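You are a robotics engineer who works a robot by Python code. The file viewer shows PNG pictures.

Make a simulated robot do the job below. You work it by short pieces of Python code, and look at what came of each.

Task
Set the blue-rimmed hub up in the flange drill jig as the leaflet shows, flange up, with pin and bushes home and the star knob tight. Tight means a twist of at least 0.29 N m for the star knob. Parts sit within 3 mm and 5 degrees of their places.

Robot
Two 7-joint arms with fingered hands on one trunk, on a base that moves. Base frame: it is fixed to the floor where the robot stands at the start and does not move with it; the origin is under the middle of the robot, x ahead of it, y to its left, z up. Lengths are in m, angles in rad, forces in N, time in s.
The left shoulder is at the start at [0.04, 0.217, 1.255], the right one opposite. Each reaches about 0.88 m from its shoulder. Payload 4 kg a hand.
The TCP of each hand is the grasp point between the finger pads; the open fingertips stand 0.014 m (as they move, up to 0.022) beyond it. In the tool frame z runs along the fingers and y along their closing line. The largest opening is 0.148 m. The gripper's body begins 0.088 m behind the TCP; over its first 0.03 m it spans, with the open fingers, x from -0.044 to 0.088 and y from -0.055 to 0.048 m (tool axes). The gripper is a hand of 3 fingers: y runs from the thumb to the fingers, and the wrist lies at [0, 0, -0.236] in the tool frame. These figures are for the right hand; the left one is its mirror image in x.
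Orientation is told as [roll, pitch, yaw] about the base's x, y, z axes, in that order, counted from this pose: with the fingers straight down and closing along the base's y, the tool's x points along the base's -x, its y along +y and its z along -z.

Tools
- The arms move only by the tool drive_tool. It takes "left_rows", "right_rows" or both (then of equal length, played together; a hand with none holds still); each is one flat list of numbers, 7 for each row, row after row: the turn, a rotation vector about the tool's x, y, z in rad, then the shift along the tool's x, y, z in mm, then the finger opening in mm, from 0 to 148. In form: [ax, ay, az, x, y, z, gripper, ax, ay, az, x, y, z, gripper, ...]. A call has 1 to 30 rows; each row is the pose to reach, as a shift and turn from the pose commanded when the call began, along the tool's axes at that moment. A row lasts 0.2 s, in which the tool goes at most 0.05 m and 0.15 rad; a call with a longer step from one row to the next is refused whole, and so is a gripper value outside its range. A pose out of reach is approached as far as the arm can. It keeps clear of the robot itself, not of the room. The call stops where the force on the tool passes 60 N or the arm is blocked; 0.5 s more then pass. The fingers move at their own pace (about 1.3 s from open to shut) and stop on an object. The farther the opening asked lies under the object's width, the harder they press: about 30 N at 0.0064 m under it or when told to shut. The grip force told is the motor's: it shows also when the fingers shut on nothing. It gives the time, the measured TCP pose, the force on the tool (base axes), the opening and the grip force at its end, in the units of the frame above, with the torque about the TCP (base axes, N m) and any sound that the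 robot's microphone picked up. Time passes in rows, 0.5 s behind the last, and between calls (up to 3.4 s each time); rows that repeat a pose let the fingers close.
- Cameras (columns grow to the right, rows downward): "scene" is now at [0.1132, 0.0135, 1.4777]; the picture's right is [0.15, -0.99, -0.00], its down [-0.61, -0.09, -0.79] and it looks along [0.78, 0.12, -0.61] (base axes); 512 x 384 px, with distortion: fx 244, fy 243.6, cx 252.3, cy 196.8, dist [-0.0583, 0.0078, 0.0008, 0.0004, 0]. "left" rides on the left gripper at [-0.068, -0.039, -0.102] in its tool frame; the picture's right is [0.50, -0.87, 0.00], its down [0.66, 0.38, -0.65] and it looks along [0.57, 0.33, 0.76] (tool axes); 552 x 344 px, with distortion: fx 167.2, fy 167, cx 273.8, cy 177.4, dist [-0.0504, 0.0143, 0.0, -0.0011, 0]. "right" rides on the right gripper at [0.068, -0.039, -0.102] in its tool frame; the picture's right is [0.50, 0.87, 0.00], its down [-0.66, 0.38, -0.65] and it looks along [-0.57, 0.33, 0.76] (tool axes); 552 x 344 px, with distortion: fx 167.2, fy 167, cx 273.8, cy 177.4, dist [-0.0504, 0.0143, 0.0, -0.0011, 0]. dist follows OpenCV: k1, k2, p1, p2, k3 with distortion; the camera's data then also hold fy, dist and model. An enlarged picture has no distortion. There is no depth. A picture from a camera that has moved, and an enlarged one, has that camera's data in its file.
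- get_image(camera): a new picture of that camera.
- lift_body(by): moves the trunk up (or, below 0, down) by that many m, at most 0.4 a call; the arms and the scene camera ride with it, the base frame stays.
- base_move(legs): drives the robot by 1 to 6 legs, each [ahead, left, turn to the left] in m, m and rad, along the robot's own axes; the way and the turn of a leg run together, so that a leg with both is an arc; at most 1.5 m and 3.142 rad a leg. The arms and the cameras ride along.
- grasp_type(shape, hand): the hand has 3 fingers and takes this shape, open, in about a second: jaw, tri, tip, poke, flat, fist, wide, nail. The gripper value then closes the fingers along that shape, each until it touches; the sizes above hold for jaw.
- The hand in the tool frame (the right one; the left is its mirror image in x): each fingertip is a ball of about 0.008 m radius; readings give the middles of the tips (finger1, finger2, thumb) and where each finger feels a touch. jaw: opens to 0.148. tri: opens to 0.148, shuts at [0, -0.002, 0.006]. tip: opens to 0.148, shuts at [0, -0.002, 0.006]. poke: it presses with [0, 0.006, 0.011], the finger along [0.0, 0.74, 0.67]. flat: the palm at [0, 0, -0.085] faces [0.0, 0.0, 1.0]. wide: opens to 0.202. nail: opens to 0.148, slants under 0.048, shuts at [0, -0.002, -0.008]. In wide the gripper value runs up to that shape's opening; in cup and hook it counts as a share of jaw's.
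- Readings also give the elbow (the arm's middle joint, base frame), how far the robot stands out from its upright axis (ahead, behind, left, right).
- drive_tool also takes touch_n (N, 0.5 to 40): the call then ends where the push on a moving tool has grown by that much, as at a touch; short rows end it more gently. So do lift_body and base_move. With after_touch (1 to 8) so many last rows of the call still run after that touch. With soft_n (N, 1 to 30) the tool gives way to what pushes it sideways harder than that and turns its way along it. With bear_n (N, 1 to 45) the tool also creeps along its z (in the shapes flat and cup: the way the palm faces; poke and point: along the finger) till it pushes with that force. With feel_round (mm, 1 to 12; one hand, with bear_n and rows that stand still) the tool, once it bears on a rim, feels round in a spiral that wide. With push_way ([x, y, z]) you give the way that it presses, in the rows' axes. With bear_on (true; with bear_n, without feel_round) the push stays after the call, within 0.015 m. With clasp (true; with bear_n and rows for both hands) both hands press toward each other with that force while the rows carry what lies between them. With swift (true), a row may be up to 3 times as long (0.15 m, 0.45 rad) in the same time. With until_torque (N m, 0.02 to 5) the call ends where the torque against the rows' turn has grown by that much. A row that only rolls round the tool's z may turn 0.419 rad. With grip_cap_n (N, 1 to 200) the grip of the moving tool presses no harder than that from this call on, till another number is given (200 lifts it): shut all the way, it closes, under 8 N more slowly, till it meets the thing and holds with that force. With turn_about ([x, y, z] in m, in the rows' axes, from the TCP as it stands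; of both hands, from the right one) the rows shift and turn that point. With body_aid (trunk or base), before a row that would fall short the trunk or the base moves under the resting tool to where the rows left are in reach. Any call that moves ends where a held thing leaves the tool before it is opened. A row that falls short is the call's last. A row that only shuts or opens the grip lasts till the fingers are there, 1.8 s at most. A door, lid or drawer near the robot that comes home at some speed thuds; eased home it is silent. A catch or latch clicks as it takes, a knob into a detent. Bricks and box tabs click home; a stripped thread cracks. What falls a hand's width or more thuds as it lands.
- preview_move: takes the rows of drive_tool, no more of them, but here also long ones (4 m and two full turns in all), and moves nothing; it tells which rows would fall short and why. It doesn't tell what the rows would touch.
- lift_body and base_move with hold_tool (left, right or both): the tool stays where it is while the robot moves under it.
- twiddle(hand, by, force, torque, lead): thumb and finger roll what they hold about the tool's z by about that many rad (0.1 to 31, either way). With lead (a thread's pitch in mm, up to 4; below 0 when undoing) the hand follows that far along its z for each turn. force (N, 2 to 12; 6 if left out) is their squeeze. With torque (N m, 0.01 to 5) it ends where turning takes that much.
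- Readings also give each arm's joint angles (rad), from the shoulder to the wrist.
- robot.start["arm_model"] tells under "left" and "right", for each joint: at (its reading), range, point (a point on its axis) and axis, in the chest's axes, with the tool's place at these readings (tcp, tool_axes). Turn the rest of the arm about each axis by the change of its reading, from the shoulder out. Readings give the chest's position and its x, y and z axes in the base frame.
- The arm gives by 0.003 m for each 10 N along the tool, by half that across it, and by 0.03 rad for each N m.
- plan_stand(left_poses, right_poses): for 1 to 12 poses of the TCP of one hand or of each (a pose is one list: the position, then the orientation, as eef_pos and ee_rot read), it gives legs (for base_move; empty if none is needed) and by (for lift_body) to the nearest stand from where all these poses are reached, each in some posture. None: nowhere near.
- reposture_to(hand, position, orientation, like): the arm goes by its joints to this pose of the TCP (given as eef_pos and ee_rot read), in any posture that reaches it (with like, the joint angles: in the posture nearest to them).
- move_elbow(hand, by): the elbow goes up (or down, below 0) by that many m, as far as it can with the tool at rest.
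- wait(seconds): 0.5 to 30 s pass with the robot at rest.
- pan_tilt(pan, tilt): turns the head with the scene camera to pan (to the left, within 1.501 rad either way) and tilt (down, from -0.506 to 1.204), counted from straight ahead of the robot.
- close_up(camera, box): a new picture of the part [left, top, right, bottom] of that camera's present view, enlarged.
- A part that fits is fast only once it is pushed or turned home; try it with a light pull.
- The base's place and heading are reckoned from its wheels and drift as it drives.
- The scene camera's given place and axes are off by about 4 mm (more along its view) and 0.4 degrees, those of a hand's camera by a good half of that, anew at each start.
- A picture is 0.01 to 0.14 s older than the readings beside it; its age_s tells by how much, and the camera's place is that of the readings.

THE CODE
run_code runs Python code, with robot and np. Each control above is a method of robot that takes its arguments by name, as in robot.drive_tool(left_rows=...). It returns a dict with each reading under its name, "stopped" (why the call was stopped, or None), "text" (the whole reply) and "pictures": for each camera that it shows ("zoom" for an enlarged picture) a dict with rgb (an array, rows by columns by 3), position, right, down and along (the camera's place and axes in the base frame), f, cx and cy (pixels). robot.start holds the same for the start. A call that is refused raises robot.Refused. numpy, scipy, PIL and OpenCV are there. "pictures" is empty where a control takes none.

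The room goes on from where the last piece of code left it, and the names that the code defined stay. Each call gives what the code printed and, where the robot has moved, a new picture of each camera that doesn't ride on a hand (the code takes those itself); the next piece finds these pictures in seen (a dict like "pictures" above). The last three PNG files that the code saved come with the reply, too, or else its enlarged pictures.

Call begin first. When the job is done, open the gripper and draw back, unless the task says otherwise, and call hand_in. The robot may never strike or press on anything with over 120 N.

Request:
begin()

```text
The code runs in /workdir/runs/start0.
time_s: 0.0
left_eef_pos: [0.5443, 0.2807, 1.2136]
left_ee_rot: [-0.001, 0.0, 0.0]
left_ft_force: [-0.5, -1.0, -1.2]
left_torque: [-0.01, -0.03, 0.0]
left_width: 0.148
left_gripper_force: 0.0
left_shape: jaw
left_fingertips: [[-0.0711, 0.0409, 0.0061], [0.0707, 0.0409, 0.0056], [0.0, -0.0819, 0.0057]]
left_joint angles: [2.173, 0.661, -1.986, 1.367, -1.785, 2.018, -1.618]
left_elbow: [0.2941, 0.4196, 1.4166]
right_eef_pos: [0.348, -0.1604, 1.1858]
right_ee_rot: [0.002, 0.001, -0.002]
right_ft_force: [-0.7, -0.9, -0.1]
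right_torque: [-0.02, 0.02, -0.04]
right_width: 0.1481
right_gripper_force: 0.1
right_shape: jaw
right_fingertips: [[0.0712, 0.0404, 0.0061], [-0.0708, 0.0411, 0.0054], [-0.0001, -0.0823, 0.0058]]
right_joint angles: [1.813, 0.689, -1.23, 2.217, -1.967, 2.321, 2.339]
right_elbow: [0.3308, -0.4248, 1.3389]
trunk travel left (down, up): [-0.425, 0.081]
robot x, y, heading: [0.0017, 0.0, -0.001]
stands out: [0.639, 0.276, 0.498, 0.499]
chest position: [0.0041, 0.0012, 1.2545]
chest axes: [[1.0, 0.0, -0.0045], [0.0, 1.0, -0.0002], [0.0045, 0.0002, 1.0]]
head pan, tilt: [0.15, 0.654]
at 0 s; pictures: scene
```

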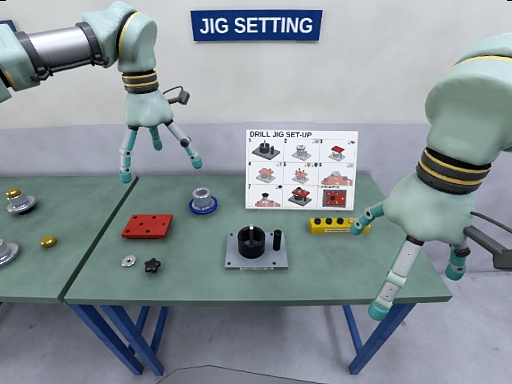

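```python
from PIL import Image
import cv2
def save(p,name,scale=1):
    im=Image.fromarray(np.asarray(p['rgb']).astype(np.uint8))
    if scale!=1: im=im.resize((int(im.width*scale),int(im.height*scale)),Image.LANCZOS)
    im.save(name)
r=robot.close_up(camera='scene',box=[240,125,365,215]); print(r['text']); save(r['pictures']['zoom'],'a.png',2)
r=robot.close_up(camera='scene',box=[105,175,235,285]); save(r['pictures']['zoom'],'b.png',2)
r=robot.close_up(camera='scene',box=[215,195,385,285]); save(r['pictures']['zoom'],'c.png',2)
print(robot.start.keys())
print(robot.start['arm_model'])
print({k:(v if k!='rgb' else v.shape) for k,v in r['pictures']['zoom'].items()})
```

```text
4.03 times; it has an f, cx and cy of its own
dict_keys(['stopped', 'text', 'time_s', 'left_eef_pos', 'left_ee_rot', 'left_ft_force', 'left_torque', 'left_width', 'left_gripper_force', 'left_shape', 'left_fingertips', 'left_joint angles', 'left_elbow', 'right_eef_pos', 'right_ee_rot', 'right_ft_force', 'right_torque', 'right_width', 'right_gripper_force', 'right_shape', 'right_fingertips', 'right_joint angles', 'right_elbow', 'trunk travel left (down, up)', 'robot x, y, heading', 'stands out', 'chest position', 'chest axes', 'head pan, tilt', 'pictures', 'arm_model'])
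{'left': {'at': [2.17346, 0.66165, -1.98618, 1.36694, -1.78617, 2.01725, -1.61757], 'range': [[-1.15192, 2.96706], [-0.40143, 2.56563], [-2.56563, 2.56563], [0.03491, 2.51327], [-2.86234, 2.86234], [-2.86234, 2.86234], [-3.00197, 3.00197]], 'point': [[0.0344, 0.1461, 0.001], [0.0344, 0.2162, 0.001], [0.1054, 0.2836, 0.0504], [0.2919, 0.4189, 0.1651], [0.3786, 0.3896, 0.1856], [0.5314, 0.2796, 0.2008], [0.5319, 0.2796, 0.1458]], 'axis': [[0.0, -1.0, -0.0002], [-0.5705, -0.0002, 0.8213], [-0.648, -0.6144, -0.4502], [0.3183, 0.3186, -0.8929], [-0.8088, 0.5825, -0.0805], [-0.0451, 0.865, 0.4998], [-0.0085, 0.0001, 1.0]], 'slides': [False, False, False, False, False, False, False], 'tcp': [0.5334, 0.2796, -0.0349], 'tool_axes': [[-1.0, -0.0005, -0.0085], [-0.0005, 1.0, -0.0001], [0.0085, -0.0001, -1.0]]}, 'right': {'at': [1.81357, 0.68941, -1.22976, 2.21657, -1.96699, 2.32199, 2.33909], 'range': [[-1.15192, 2.96706], [-0.40143, 2.56563], [-2.56563, 2.56563], [0.03491, 2.51327], [-2.86234, 2.86234], [-2.86234, 2.86234], [-3.00197, 3.00197]], 'point': [[0.0344, -0.1467, 0.0009], [0.0344, -0.2169, 0.0009], [0.1164, -0.2866, 0.0216], [0.3227, -0.4273, 0.084], [0.3451, -0.3438, 0.1204], [0.3354, -0.1618, 0.1701], [0.3358, -0.1617, 0.1151]], 'axis': [[0.0, -1.0, -0.0002], [0.2448, 0.0002, -0.9696], [0.7482, -0.6361, 0.1887], [-0.437, -0.2583, 0.8616], [-0.0515, 0.9635, 0.2627], [-0.5971, 0.6245, -0.5034], [0.0071, 0.0016, -1.0]], 'slides': [False, False, False, False, False, False, False], 'tcp': [0.337, -0.1614, -0.0656], 'tool_axes': [[-1.0, 0.0017, -0.0071], [0.0017, 1.0, 0.0016], [0.0071, 0.0016, -1.0]]}}
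{'position': array([0.1132, 0.0135, 1.4777]), 'right': array([ 1.495e-01, -9.888e-01, -4.000e-04]), 'down': array([-0.606 , -0.0913, -0.7902]), 'along': array([ 0.7813,  0.1184, -0.6128]), 'f': 719.9, 'cx': 111.0, 'cy': 61.3, 'age_s': 0.028, 'rgb': (384, 512, 3)}
at 0 s; pictures: a.png, b.png, c.png
```

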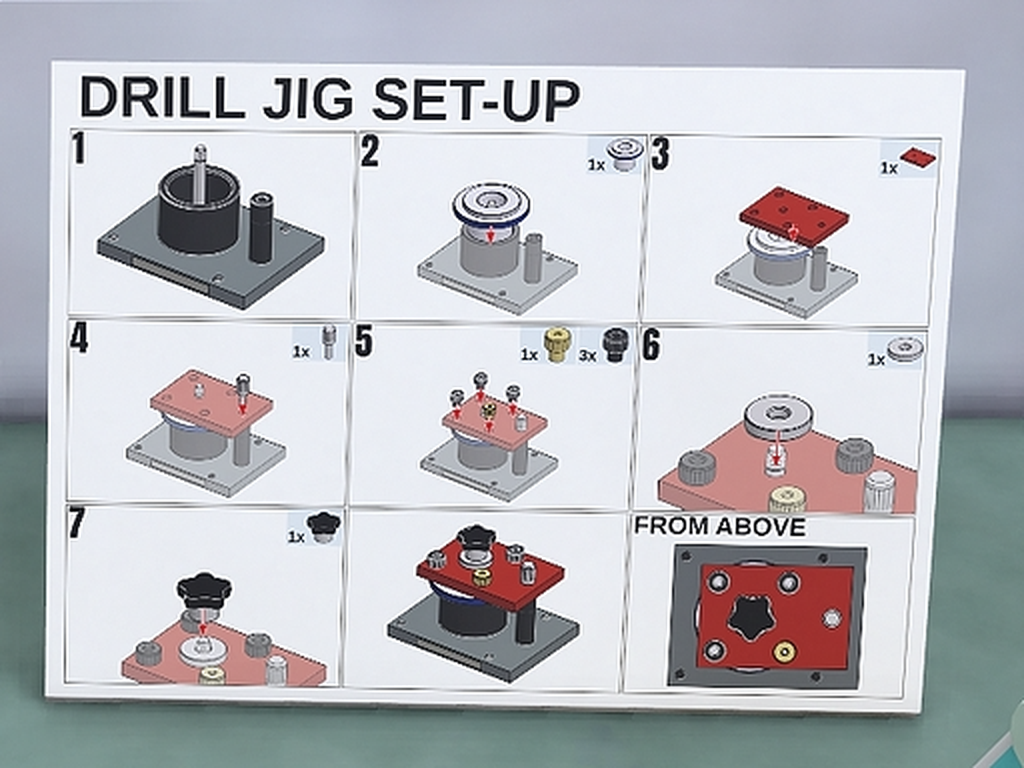

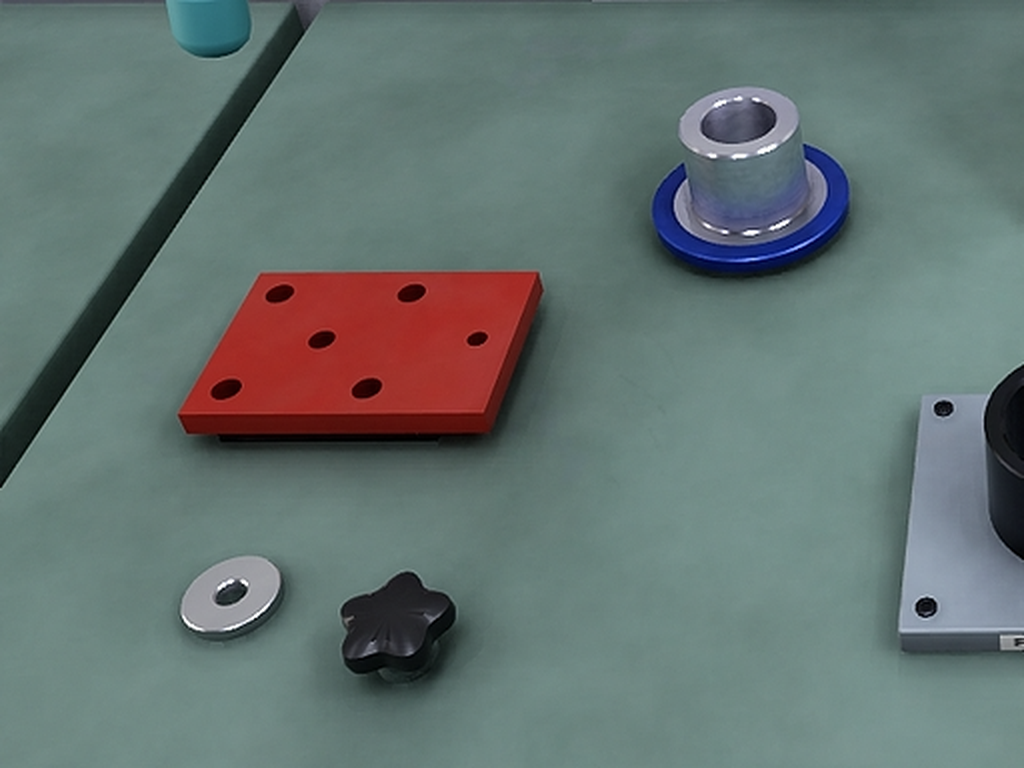

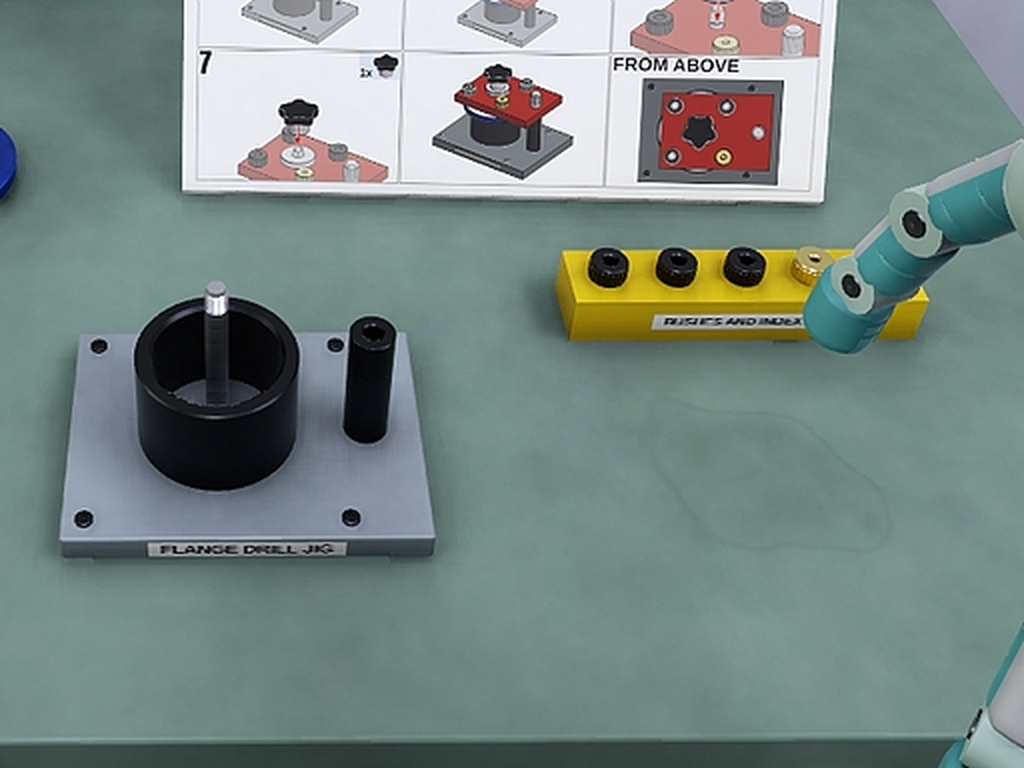

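```python
def zoom(cam,box,name=None,scale=2):
    r=robot.close_up(camera=cam,box=[float(b) for b in box]); p=r['pictures']['zoom']
    if name: save(p,name,scale)
    return p
zoom('scene',[243,135,323,187],'a.png')
zoom('scene',[282,135,362,187],'b.png')
zoom('scene',[282,165,362,217],'c.png')
```

```text
at 0 s; pictures: a.png, b.png, c.png
```

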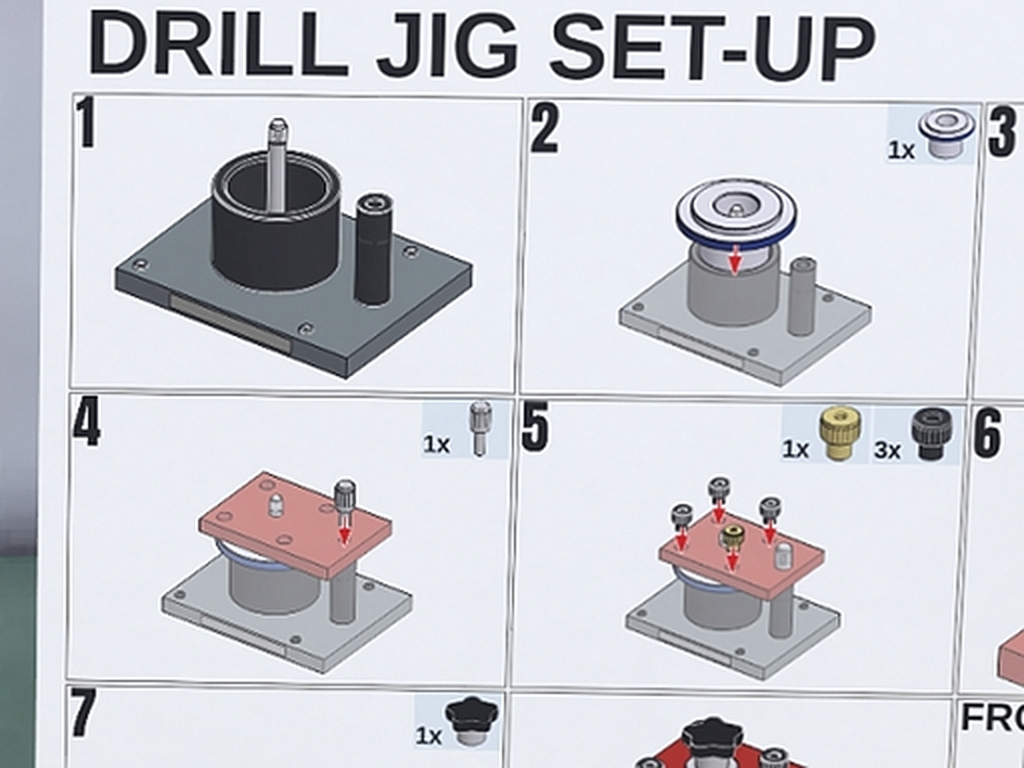

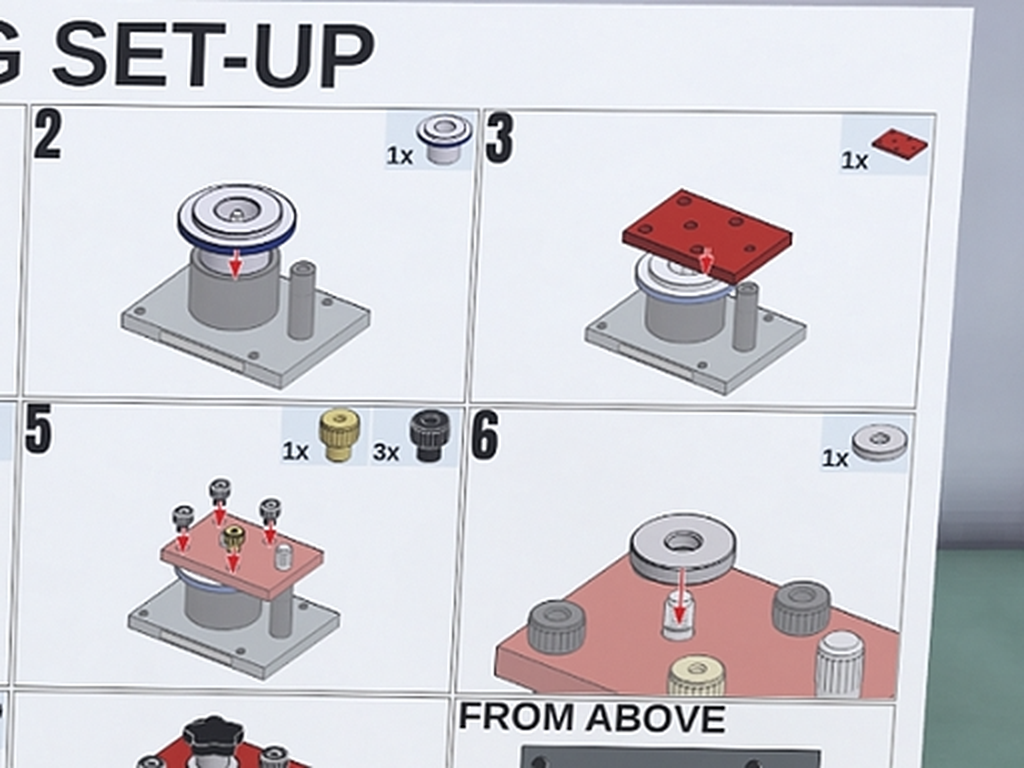

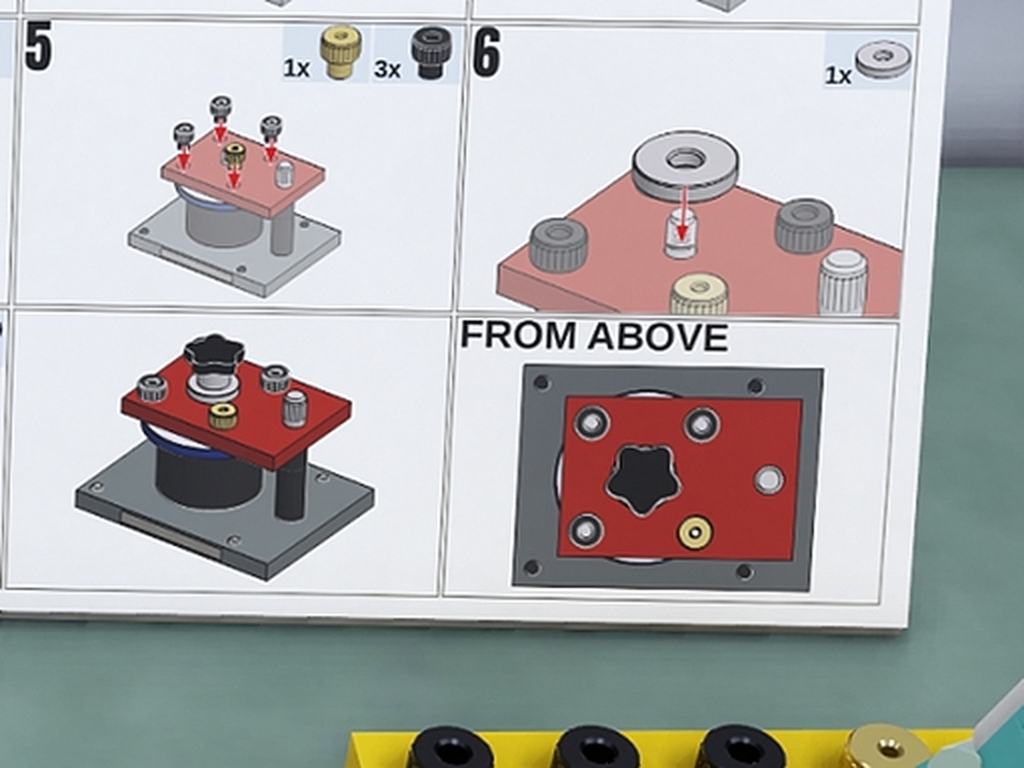

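```python
r=robot.get_image(camera='left'); print(r['text']); pl=r['pictures']['left']; save(pl,'a.png',2)
r=robot.get_image(camera='right'); pr=r['pictures']['right']; save(pr,'b.png',2)
print({k:(v if k!='rgb' else v.shape) for k,v in pl.items()})
print({k:(v if k!='rgb' else v.shape) for k,v in pr.items()})
print({k:(v if k!='rgb' else v.shape) for k,v in robot.start['pictures']['scene'].items()})
zoom('scene',[0,170,140,275],'c.png')
```

```text
taken
{'position': array([0.6132, 0.2408, 1.3149]), 'right': array([-0.4987, -0.8668,  0.0015]), 'down': array([-0.6561,  0.3786,  0.6528]), 'along': array([-0.5664,  0.3246, -0.7575]), 'f': 167.2, 'cx': 273.8, 'cy': 177.4, 'fy': 167.0, 'dist': array([-0.0504,  0.0143,  0.    , -0.0011,  0.    ]), 'model': 'radial', 'age_s': 0.029, 'rgb': (344, 552, 3)}
{'position': array([ 0.2811, -0.2014,  1.2861]), 'right': array([-0.499 ,  0.8666,  0.0017]), 'down': array([0.6566, 0.3768, 0.6534]), 'along': array([ 0.5655,  0.3272, -0.757 ]), 'f': 167.2, 'cx': 273.8, 'cy': 177.4, 'fy': 167.0, 'dist': array([-0.0504,  0.0143,  0.    , -0.0011,  0.    ]), 'model': 'radial', 'age_s': 0.049, 'rgb': (344, 552, 3)}
{'position': array([0.1132, 0.0135, 1.4777]), 'right': array([ 1.495e-01, -9.888e-01, -4.000e-04]), 'down': array([-0.606 , -0.0913, -0.7902]), 'along': array([ 0.7813,  0.1184, -0.6128]), 'f': 244.0, 'cx': 252.3, 'cy': 196.8, 'fy': 243.6, 'dist': array([-0.0583,  0.0078,  0.0008,  0.0004,  0.    ]), 'model': 'radial', 'age_s': 0.028, 'rgb': (384, 512, 3)}
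at 0 s; pictures: a.png, b.png, c.png
```

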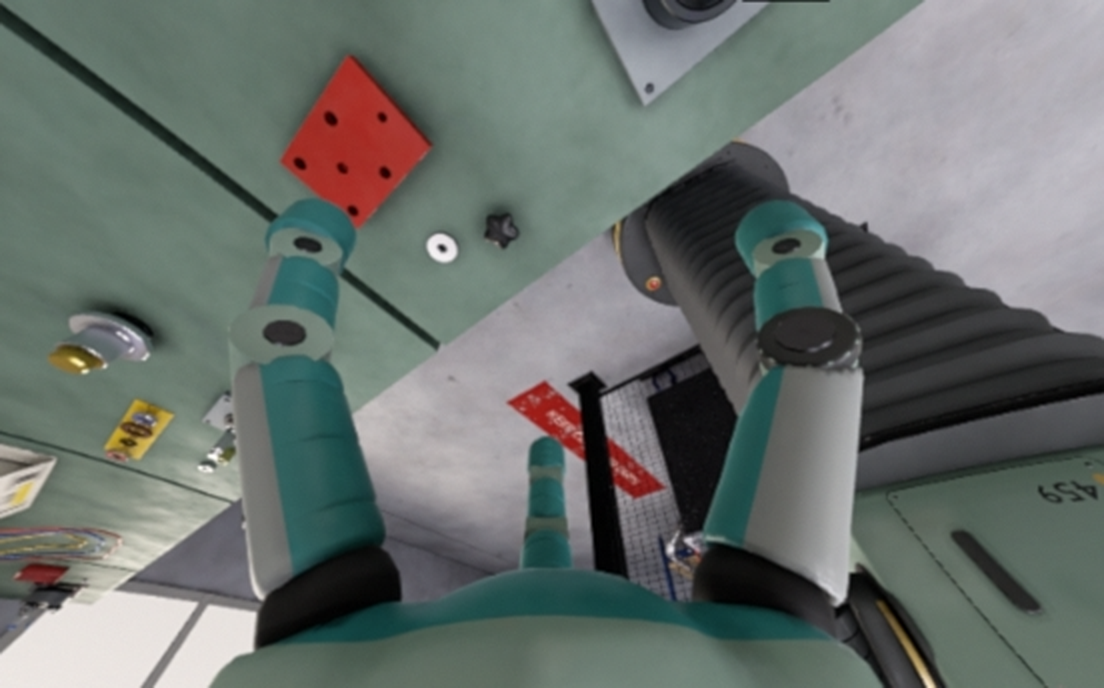

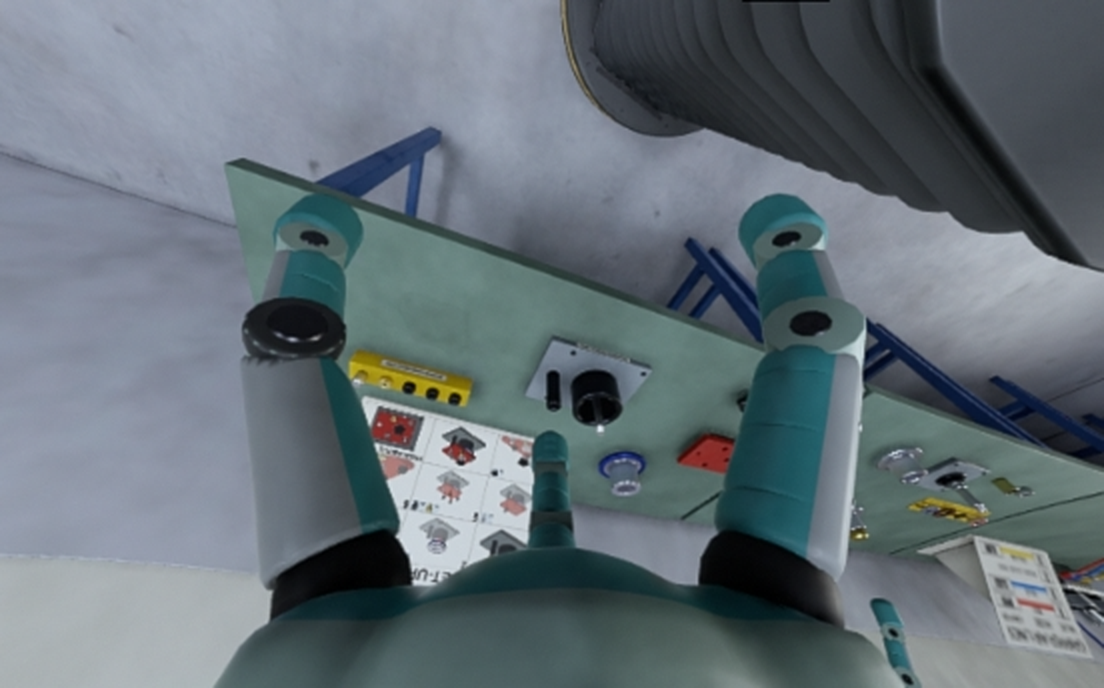

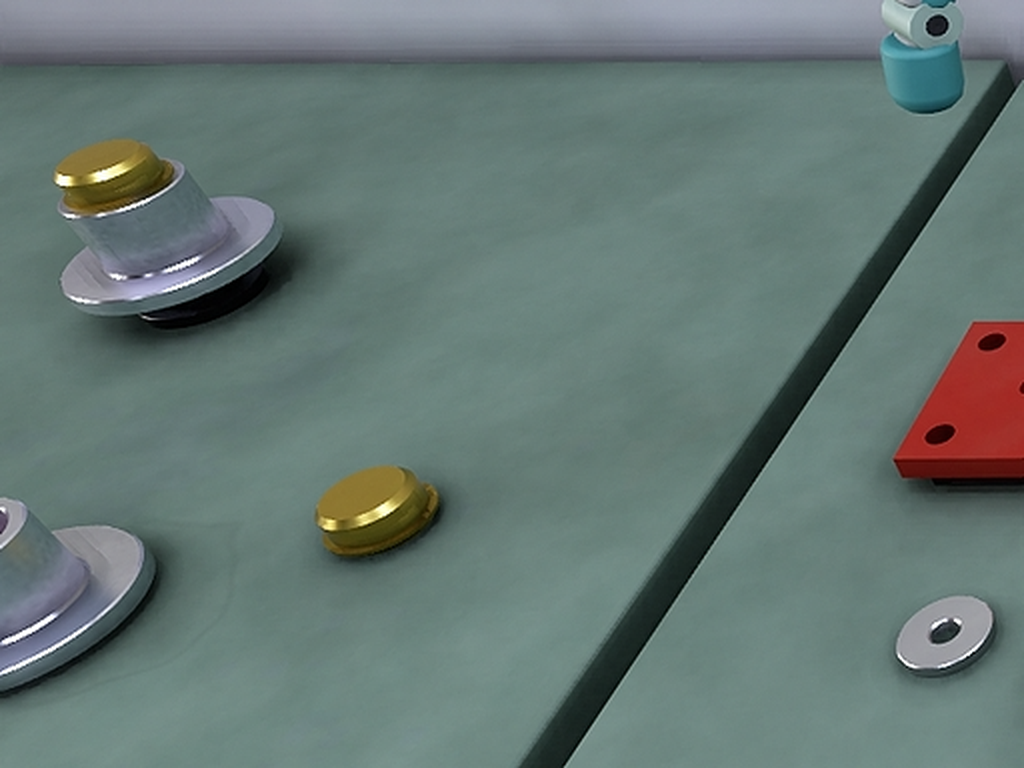

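```python
from scipy.spatial.transform import Rotation as Rot
np.set_printoptions(precision=4,suppress=True,linewidth=150)
R0=np.diag([-1.,1,-1])
def rpy2R(rpy): return Rot.from_euler('xyz',rpy).as_matrix()@R0
def R2rpy(R): return Rot.from_matrix(R@R0.T).as_euler('xyz')
def K_of(p): return np.array([[p['f'],0,p['cx']],[0,p.get('fy',p['f']),p['cy']],[0,0,1.]])
def camR(p):
    M=np.stack([p['right'],p['down'],p['along']],1); U,_,Vt=np.linalg.svd(M); return U@Vt
def ray(p,u,v):
    d=p.get('dist',np.zeros(5))
    x=cv2.undistortPointsIter(np.array([[[u,v]]],float),K_of(p),np.array(d,float),None,None,(cv2.TERM_CRITERIA_COUNT,50,0))[0,0]
    w=camR(p)@np.array([x[0],x[1],1.]); return np.array(p['position'],float),w/np.linalg.norm(w)
def onz(p,u,v,z):
    o,d=ray(p,u,v); return o+d*(z-o[2])/d[2]
def proj(p,X):
    X=np.atleast_2d(np.array(X,float)); Xc=(X-np.array(p['position']))@camR(p)
    uv,_=cv2.projectPoints(Xc.reshape(-1,1,3),np.zeros(3),np.zeros(3),K_of(p),np.array(p.get('dist',np.zeros(5)),float))
    return uv.reshape(-1,2)
def tri(*rays):
    A=np.zeros((3,3));b=np.zeros(3)
    for o,d in rays:
        M=np.eye(3)-np.outer(d,d);A+=M;b+=M@o
    X=np.linalg.solve(A,b)
    return X,[float(np.linalg.norm(np.cross(X-o,d))) for o,d in rays]
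def zoomat(cam,X,half,name=None,scale=2):
    p=robot.get_image(camera=cam)['pictures'][cam]
    u,v=proj(p,X)[0]; H,W=p['rgb'].shape[:2]
    hw=half; hh=half*H/W
    u=np.clip(u,hw,W-hw); v=np.clip(v,hh,H-hh)
    return zoom(cam,[u-hw,v-hh,u+hw,v+hh],name,scale)
zs=zoom('scene',[105,175,235,285],'a.png')
zl=zoom('left',[130,15,290,140],'b.png')
print({k:(v if k!='rgb' else v.shape) for k,v in zl.items()})
```

```text
{'position': array([0.6132, 0.2408, 1.3149]), 'right': array([-0.4987, -0.8668,  0.0015]), 'down': array([-0.6561,  0.3786,  0.6528]), 'along': array([-0.5664,  0.3246, -0.7575]), 'f': 438.3, 'cx': 449.8, 'cy': 445.0, 'age_s': 0.029, 'rgb': (347, 552, 3)}
at 0 s; pictures: a.png, b.png
```

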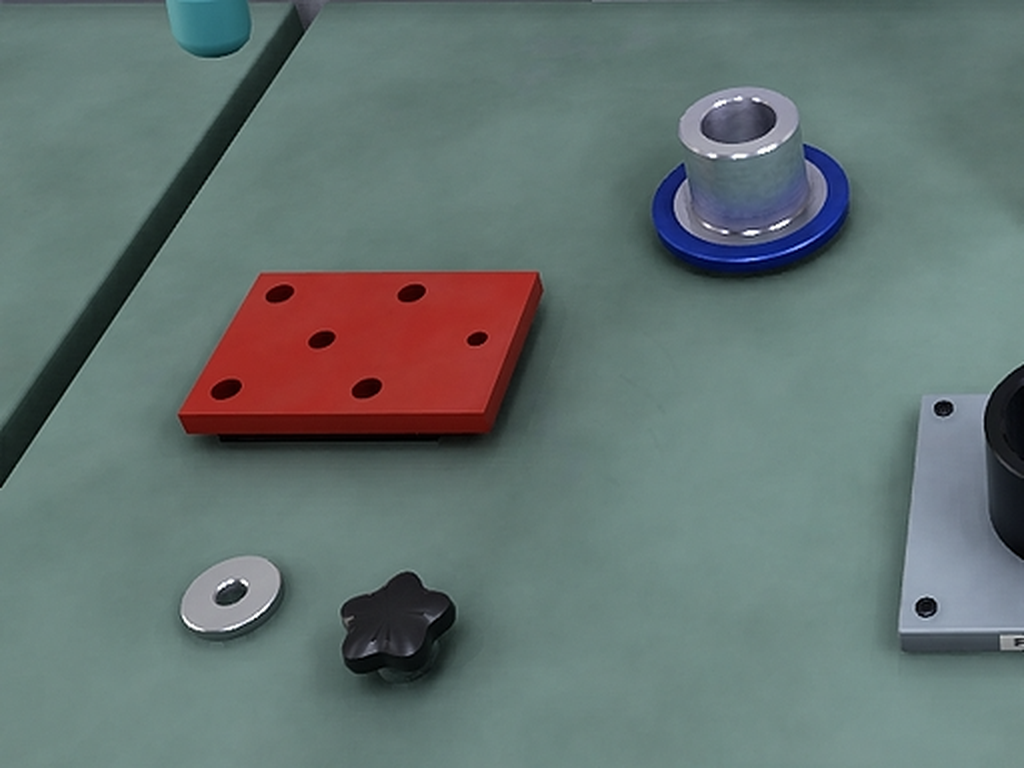

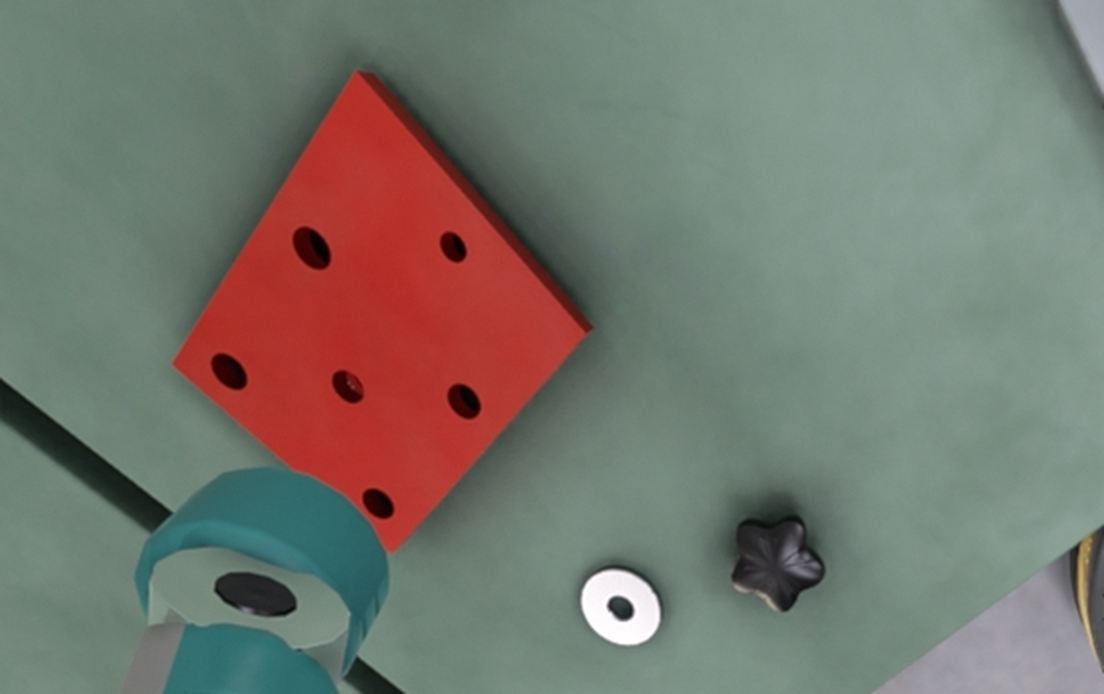

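```python
def rz(p,u,v,s=2): return ray(p,(u+0.5)/s-0.5,(v+0.5)/s-0.5)
def oz(p,u,v,z,s=2): return onz(p,(u+0.5)/s-0.5,(v+0.5)/s-0.5,z)
pairs={'washer':((232,594),(621,607)),'knob':((398,615),(778,565)),'ctr':((321,340),(348,386)),'pinh':((477,339),(453,247)),
'BR':((411,293),(311,248)),'BL':((279,294),(229,371)),'FR':((367,388),(464,401)),'FL':((226,389),(378,503)),
'cBR':((539,272),(358,71)),'cBL':((261,273),(173,364)),'cFR':((486,413),(586,333)),'cFL':((179,415),(392,553))}
for k,(a,b) in pairs.items(): print(k,tri(rz(zs,*a),rz(zl,*b)))
```

```text
washer (array([0.5209, 0.4667, 0.8585]), [0.0006735459259140262, 0.0006735459259141948])
knob (array([0.5043, 0.3718, 0.8847]), [8.696036623922358e-05, 8.69603662394078e-05])
ctr (array([0.661 , 0.4929, 0.8794]), [0.001345789779809056, 0.0013457897798089325])
pinh (array([0.6724, 0.4131, 0.8812]), [0.0010248844194262973, 0.0010248844194262737])
BR (array([0.7007, 0.4633, 0.8803]), [0.001202349366966221, 0.001202349366966415])
BL (array([0.6908, 0.5332, 0.8787]), [0.0013676741768543256, 0.0013676741768546558])
FR (array([0.6315, 0.4522, 0.8809]), [0.0009637116202534386, 0.0009637116202537449])
FL (array([0.6216, 0.5222, 0.8794]), [0.0011035561404101574, 0.001103556140410234])
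cBR (array([0.7254, 0.4022, 0.8817]), [0.0010662964079895722, 0.0010662964079895076])
cBL (array([0.7045, 0.5514, 0.8791]), [0.0012911590489054895, 0.001291159048905588])
cFR (array([0.624 , 0.3868, 0.8815]), [0.00034633542823612166, 0.00034633542823612123])
cFL (array([0.6023, 0.536 , 0.8789]), [0.0008625074288126369, 0.0008625074288128331])
at 0 s; pictures: none, as the robot has not moved
```

```python
zs2=zoom('scene',[180,180,300,280],'a.png')
zr=zoom('right',[240,160,360,255],'b.png')
zr2=zoom('right',[165,165,245,215],'c.png')
```

```text
at 0 s; pictures: a.png, b.png, c.png
```

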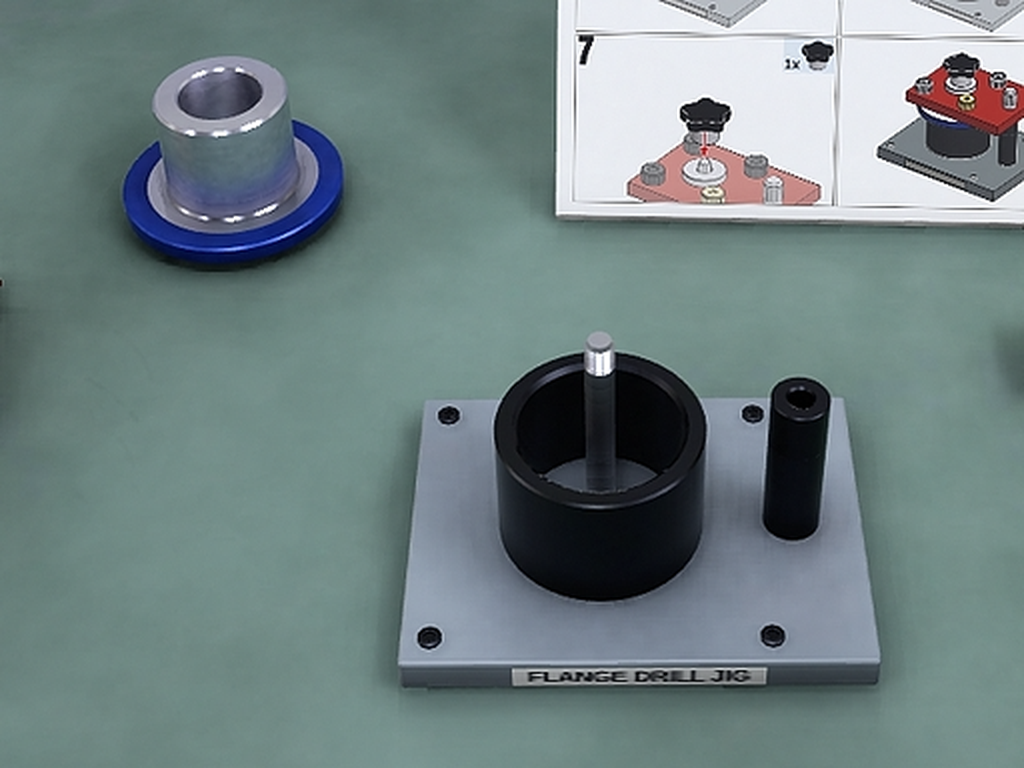

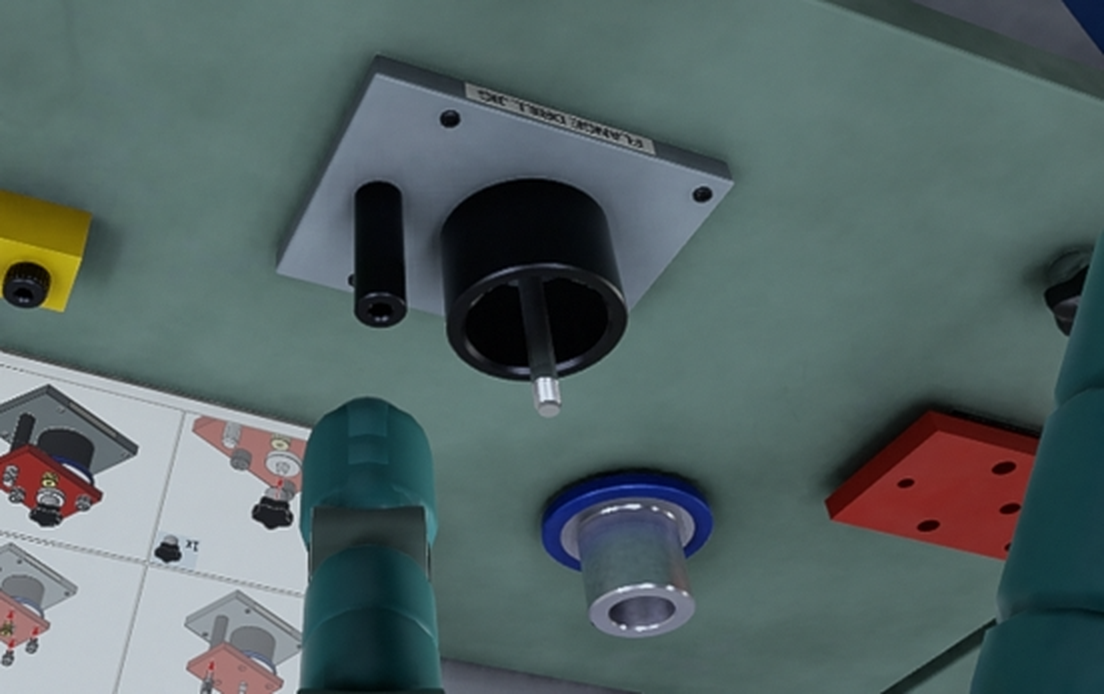

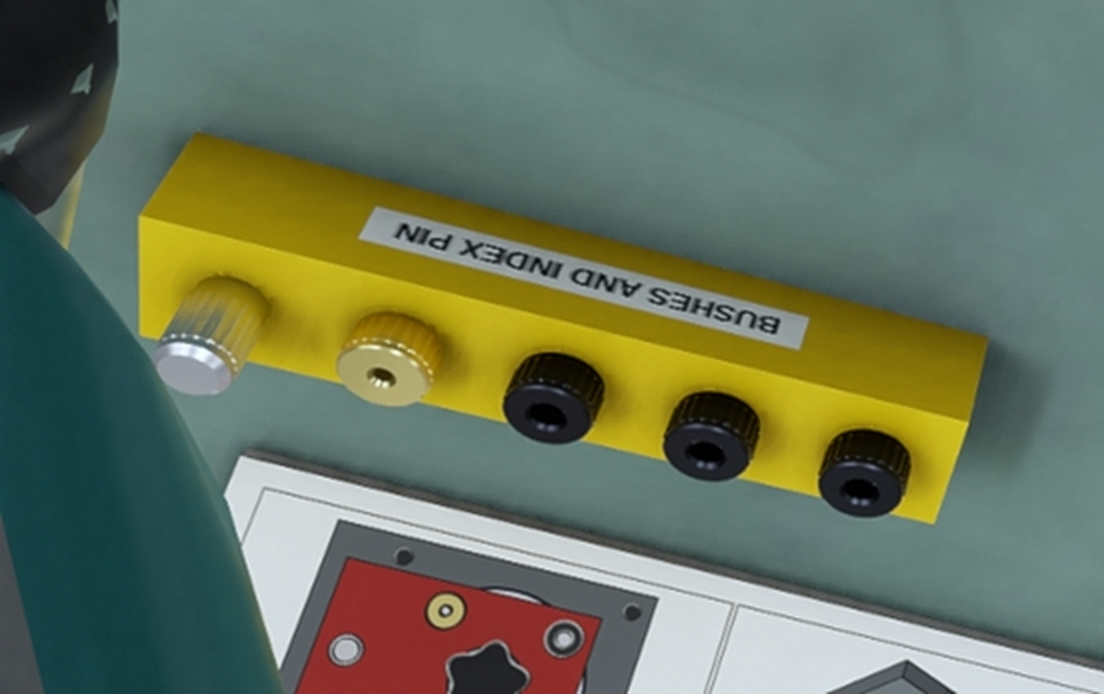

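```python
pairs={'stud':((600,340),(549,409)),'post':((800,398),(380,310)),'cup':((600,428),(538,322)),'hubtop':((221,93),(642,611)),
'sFL':((429,637),(702,194)),'sFR':((772,635),(450,119)),'cFL':((398,664),(734,182)),'cFR':((880,661),(377,73)),'cBR':((844,398),(276,271))}
for k,(a,b) in pairs.items(): print(k,tri(rz(zs2,*a),rz(zr,*b)))
zs3=zoom('scene',[300,205,380,245],'a.png')
for k,(u,v) in {'hubL':(152,97),'hubR':(288,93)}.items(): print(k,oz(zs2,u,v,0.92))
for k,(u,v) in {'flL':(123,193),'flR':(344,180)}.items(): print(k,oz(zs2,u,v,0.87))
for k,(u,v) in {'cupL':(494,428),'cupR':(706,428)}.items(): print(k,oz(zs2,u,v,0.925))
```

```text
stud (array([0.6263, 0.0947, 0.9665]), [0.0030298218865895607, 0.0030298218865896175])
post (array([0.6396, 0.0153, 0.9327]), [0.003028873003685283, 0.0030288730036853056])
cup (array([0.6249, 0.0946, 0.9178]), [0.0032717189386912084, 0.0032717189386911134])
hubtop (array([0.8276, 0.3211, 0.9138]), [0.002950677516299422, 0.002950677516299712])
sFL (array([0.5555, 0.1529, 0.8616]), [0.0028341390459729263, 0.002834139045972975])
sFR (array([0.5759, 0.0172, 0.8628]), [0.0029397047005404486, 0.002939704700540329])
cFL (array([0.5423, 0.1625, 0.86  ]), [0.0028168670928875005, 0.0028168670928876184])
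cFR (array([ 0.57  , -0.026 ,  0.8623]), [0.00320100569500355, 0.003201005695003424])
cBR (array([ 0.7126, -0.0044,  0.8606]), [0.0032501090190643414, 0.003250109019064309])
hubL [0.816  0.3518 0.92  ]
hubR [0.8294 0.2851 0.92  ]
flL [0.7978 0.3687 0.87  ]
flR [0.825  0.2593 0.87  ]
cupL [0.6163 0.1361 0.925 ]
cupR [0.6291 0.0515 0.925 ]
at 0 s; pictures: a.png
```

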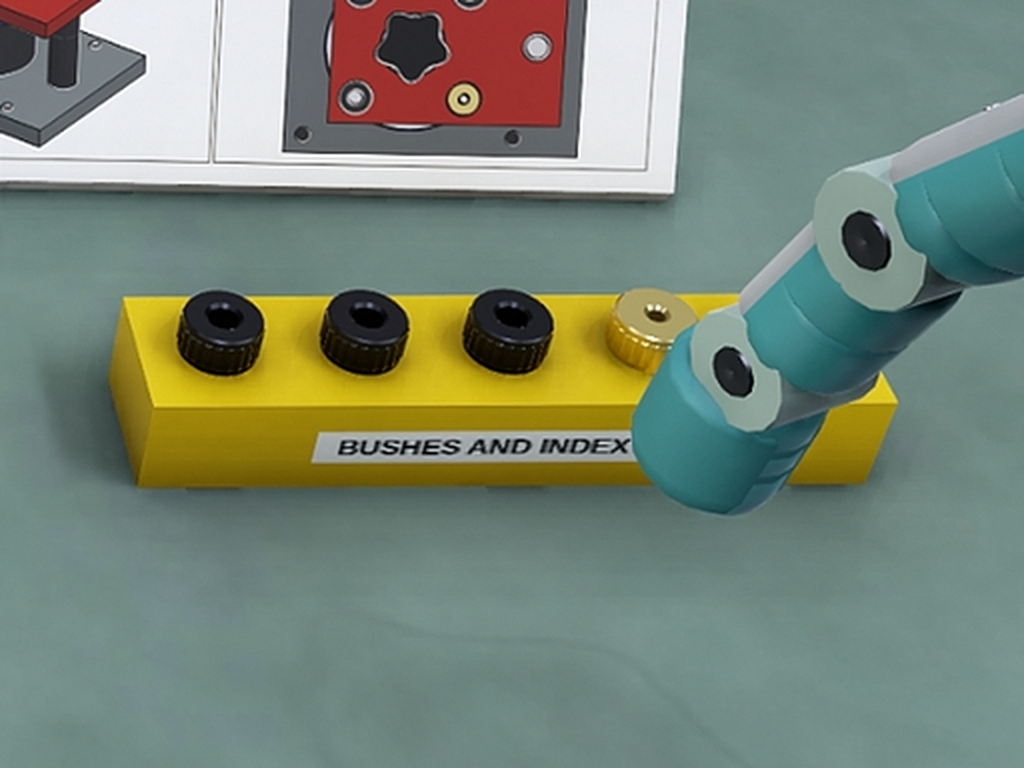

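```python
ps=robot.start['pictures']['scene']
for uv in [(65,299),(451,296),(370,175),(138,176),(246,209),(353,210)]: print(uv,onz(ps,*uv,0.851))
for uv in [(135,374),(160,374),(352,374),(358,352),(160,340),(210,366),(320,378)]: print('floor',uv,onz(ps,*uv,0.0))
for uv in [(220,316),(367,316),(512,316),(656,316)]: print(oz(zs3,*uv,0.897))
print(tri(rz(zs3,220,316),rz(zr2,861,490)),tri(rz(zs3,656,316),rz(zr2,381,377)))
print(oz(zr2,190,369,0.91))
L=[[0.825,0.32,0.895,0,0,0.15],[0.664,0.469,0.87,0,0,0.15],[0.521,0.467,0.86,0,0,0.15],[0.504,0.372,0.87,0,0,0.15],[0.626,0.095,0.95,0,0,0.15]]
Rr=[[0.626,0.095,0.93,0,0,0.15],[0.75,-0.1,0.89,0,0,0.15],[0.775,-0.26,0.89,0,0,0.15]]
r=robot.plan_stand(left_poses=L,right_poses=Rr); print(r['text'])
```

```text
(65, 299) [0.3721 0.5837 0.851 ]
(451, 296) [ 0.5427 -0.4903  0.851 ]
(370, 175) [ 1.1665 -0.3997  0.851 ]
(138, 176) [0.9919 0.7    0.851 ]
(246, 209) [0.8309 0.1474 0.851 ]
(353, 210) [ 0.8874 -0.2717  0.851 ]
floor (135, 374) [ 0.4136  0.6787 -0.    ]
floor (160, 374) [0.437 0.549 0.   ]
floor (352, 374) [ 0.5858 -0.4386  0.    ]
floor (358, 352) [ 0.6995 -0.4875  0.    ]
floor (160, 340) [0.5974 0.6209 0.    ]
floor (210, 366) [0.517  0.3019 0.    ]
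floor (320, 378) [ 0.5461 -0.2717  0.    ]
[ 0.7579 -0.1175  0.897 ]
[ 0.764  -0.1579  0.897 ]
[ 0.7699 -0.1976  0.897 ]
[ 0.7759 -0.2371  0.897 ]
(array([ 0.7655, -0.1191,  0.8861]), [0.0030760338896556245, 0.0030760338896557732]) (array([ 0.7845, -0.2405,  0.8859]), [0.0027381621227436084, 0.002738162122743877])
[ 0.77   -0.2775  0.91  ]
legs: [[0.3, 0.0, 0.0]]
by: -0.3
at 0 s; pictures: scene
```

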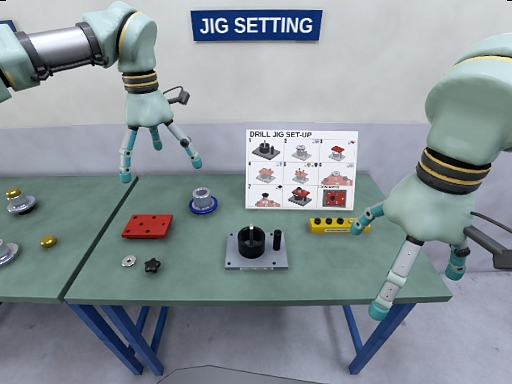

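```python
from scipy.optimize import least_squares
AM=robot.start['arm_model']
def fk(hand,q,full=False):
    m=AM[hand]; R=np.eye(3); t=np.zeros(3); pts=[]
    for i in range(7):
        a=np.array(m['axis'][i]);a=a/np.linalg.norm(a); p=np.array(m['point'][i])
        pts.append(R@p+t)
        Ri=Rot.from_rotvec(a*(q[i]-m['at'][i])).as_matrix()
        t=R@(p-Ri@p)+t; R=R@Ri
    T=np.array(m['tool_axes']).T
    U,_,Vt=np.linalg.svd(T);T=U@Vt
    if full: return R@np.array(m['tcp'])+t,R@T,np.array(pts)
    return R@np.array(m['tcp'])+t,R@T
def ik(hand,pc,Rc,q0=None,n=12,seed=0):
    m=AM[hand]; lo=np.array(m['range'])[:,0]+0.05; hi=np.array(m['range'])[:,1]-0.05
    rng=np.random.default_rng(seed); out=[]
    for k in range(n):
        qs=np.clip(np.array(q0 if q0 is not None else m['at'])+(rng.normal(size=7)*1.0 if k else 0),lo+1e-3,hi-1e-3)
        def f(q):
            p,R=fk(hand,q); return np.r_[(p-pc)*10,Rot.from_matrix(R@Rc.T).as_rotvec(),0.003*(q-qs)]
        s=least_squares(f,qs,bounds=(lo,hi),max_nfev=60)
        e=np.linalg.norm(s.fun[:6])
        if e<0.01: out.append(s.x)
    return out
print(fk('left',AM['left']['at']))
im=cv2.resize(np.ascontiguousarray(pl['rgb']),None,fx=2,fy=2)
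for z in [0.3,0.5,0.7,0.85,1.0,1.1,1.2]:
    for rad,c in [(0.1,(255,0,0)),(0.15,(255,255,0)),(0.2,(0,255,255))]:
        th=np.linspace(0,2*np.pi,60); P=np.c_[rad*np.cos(th),rad*np.sin(th),np.full(60,z)]
        uv=proj(pl,P)*2
        cv2.polylines(im,[uv.astype(np.int32)],True,c,1)
    u,v=proj(pl,[0,0,z])[0]*2; cv2.putText(im,str(z),(int(u),int(v)),0,0.5,(255,255,255),1)
Image.fromarray(im).save('a.png')
```

```text
(array([ 0.5334,  0.2796, -0.0349]), array([[-1.    , -0.0005,  0.0085],
       [-0.0005,  1.    , -0.0001],
       [-0.0085, -0.0001, -1.    ]]))
at 0 s; pictures: a.png
```

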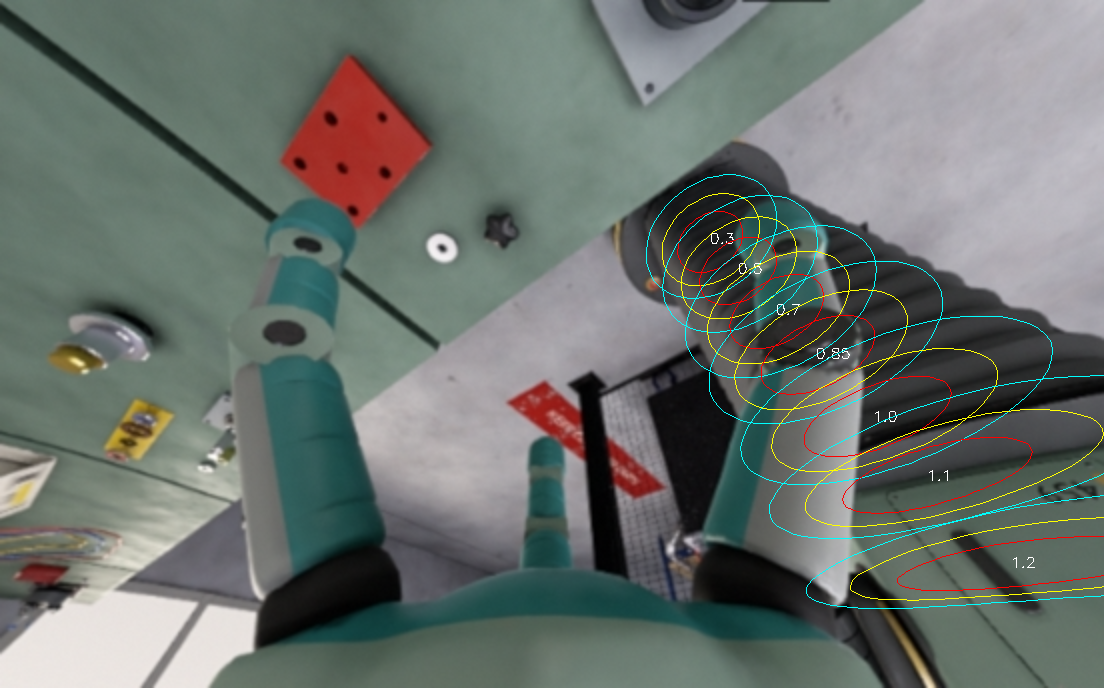

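```python
S={}
def show(r,keys=None):
    print(r['text'])
r=robot.base_move(legs=[[0,0,0.152],[0.19,0,0]]); print(r['text']); print(r.keys())
r=robot.pan_tilt(pan=0.0,tilt=0.85)
r2=robot.get_image(camera='right'); save(r2['pictures']['right'],'a.png',2)
r2=robot.get_image(camera='left'); save(r2['pictures']['left'],'b.png',2)
```

```text
time_s: 3.3
left_eef_pos: [0.6814, 0.3899, 1.2137]
left_ee_rot: [0.001, 0.0, 0.155]
left_ft_force: [-0.5, 0.3, 0.2]
left_torque: [0.01, 0.02, -0.01]
left_width: 0.148
left_gripper_force: 0.0
left_shape: jaw
left_fingertips: [[-0.0711, 0.0409, 0.0061], [0.0707, 0.0409, 0.0056], [0.0, -0.0819, 0.0057]]
left_joint angles: [2.175, 0.661, -1.986, 1.368, -1.785, 2.018, -1.618]
left_elbow: [0.4182, 0.4909, 1.4172]
right_eef_pos: [0.5551, -0.0742, 1.1853]
right_ee_rot: [0.0, 0.001, 0.155]
right_ft_force: [-0.5, 0.5, 0.1]
right_torque: [-0.02, -0.03, 0.0]
right_width: 0.1481
right_gripper_force: 0.1
right_shape: jaw
right_fingertips: [[0.0712, 0.0404, 0.0061], [-0.0708, 0.0411, 0.0054], [-0.0001, -0.0823, 0.0058]]
right_joint angles: [1.813, 0.689, -1.23, 2.217, -1.967, 2.323, 2.339]
right_elbow: [0.58, -0.3406, 1.3392]
trunk travel left (down, up): [-0.425, 0.081]
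robot x, y, heading: [0.1872, 0.033, 0.155]
stands out: [0.638, 0.276, 0.498, 0.499]
chest position: [0.1933, 0.0301, 1.2544]
chest axes: [[0.9879, 0.1553, -0.004], [-0.1553, 0.9879, -0.0003], [0.0039, 0.0009, 1.0]]
head pan, tilt: [0.15, 0.654]
dict_keys(['stopped', 'text', 'time_s', 'left_eef_pos', 'left_ee_rot', 'left_ft_force', 'left_torque', 'left_width', 'left_gripper_force', 'left_shape', 'left_fingertips', 'left_joint angles', 'left_elbow', 'right_eef_pos', 'right_ee_rot', 'right_ft_force', 'right_torque', 'right_width', 'right_gripper_force', 'right_shape', 'right_fingertips', 'right_joint angles', 'right_elbow', 'trunk travel left (down, up)', 'robot x, y, heading', 'stands out', 'chest position', 'chest axes', 'head pan, tilt', 'pictures'])
at 4 s; pictures: scene, a.png, b.png
```

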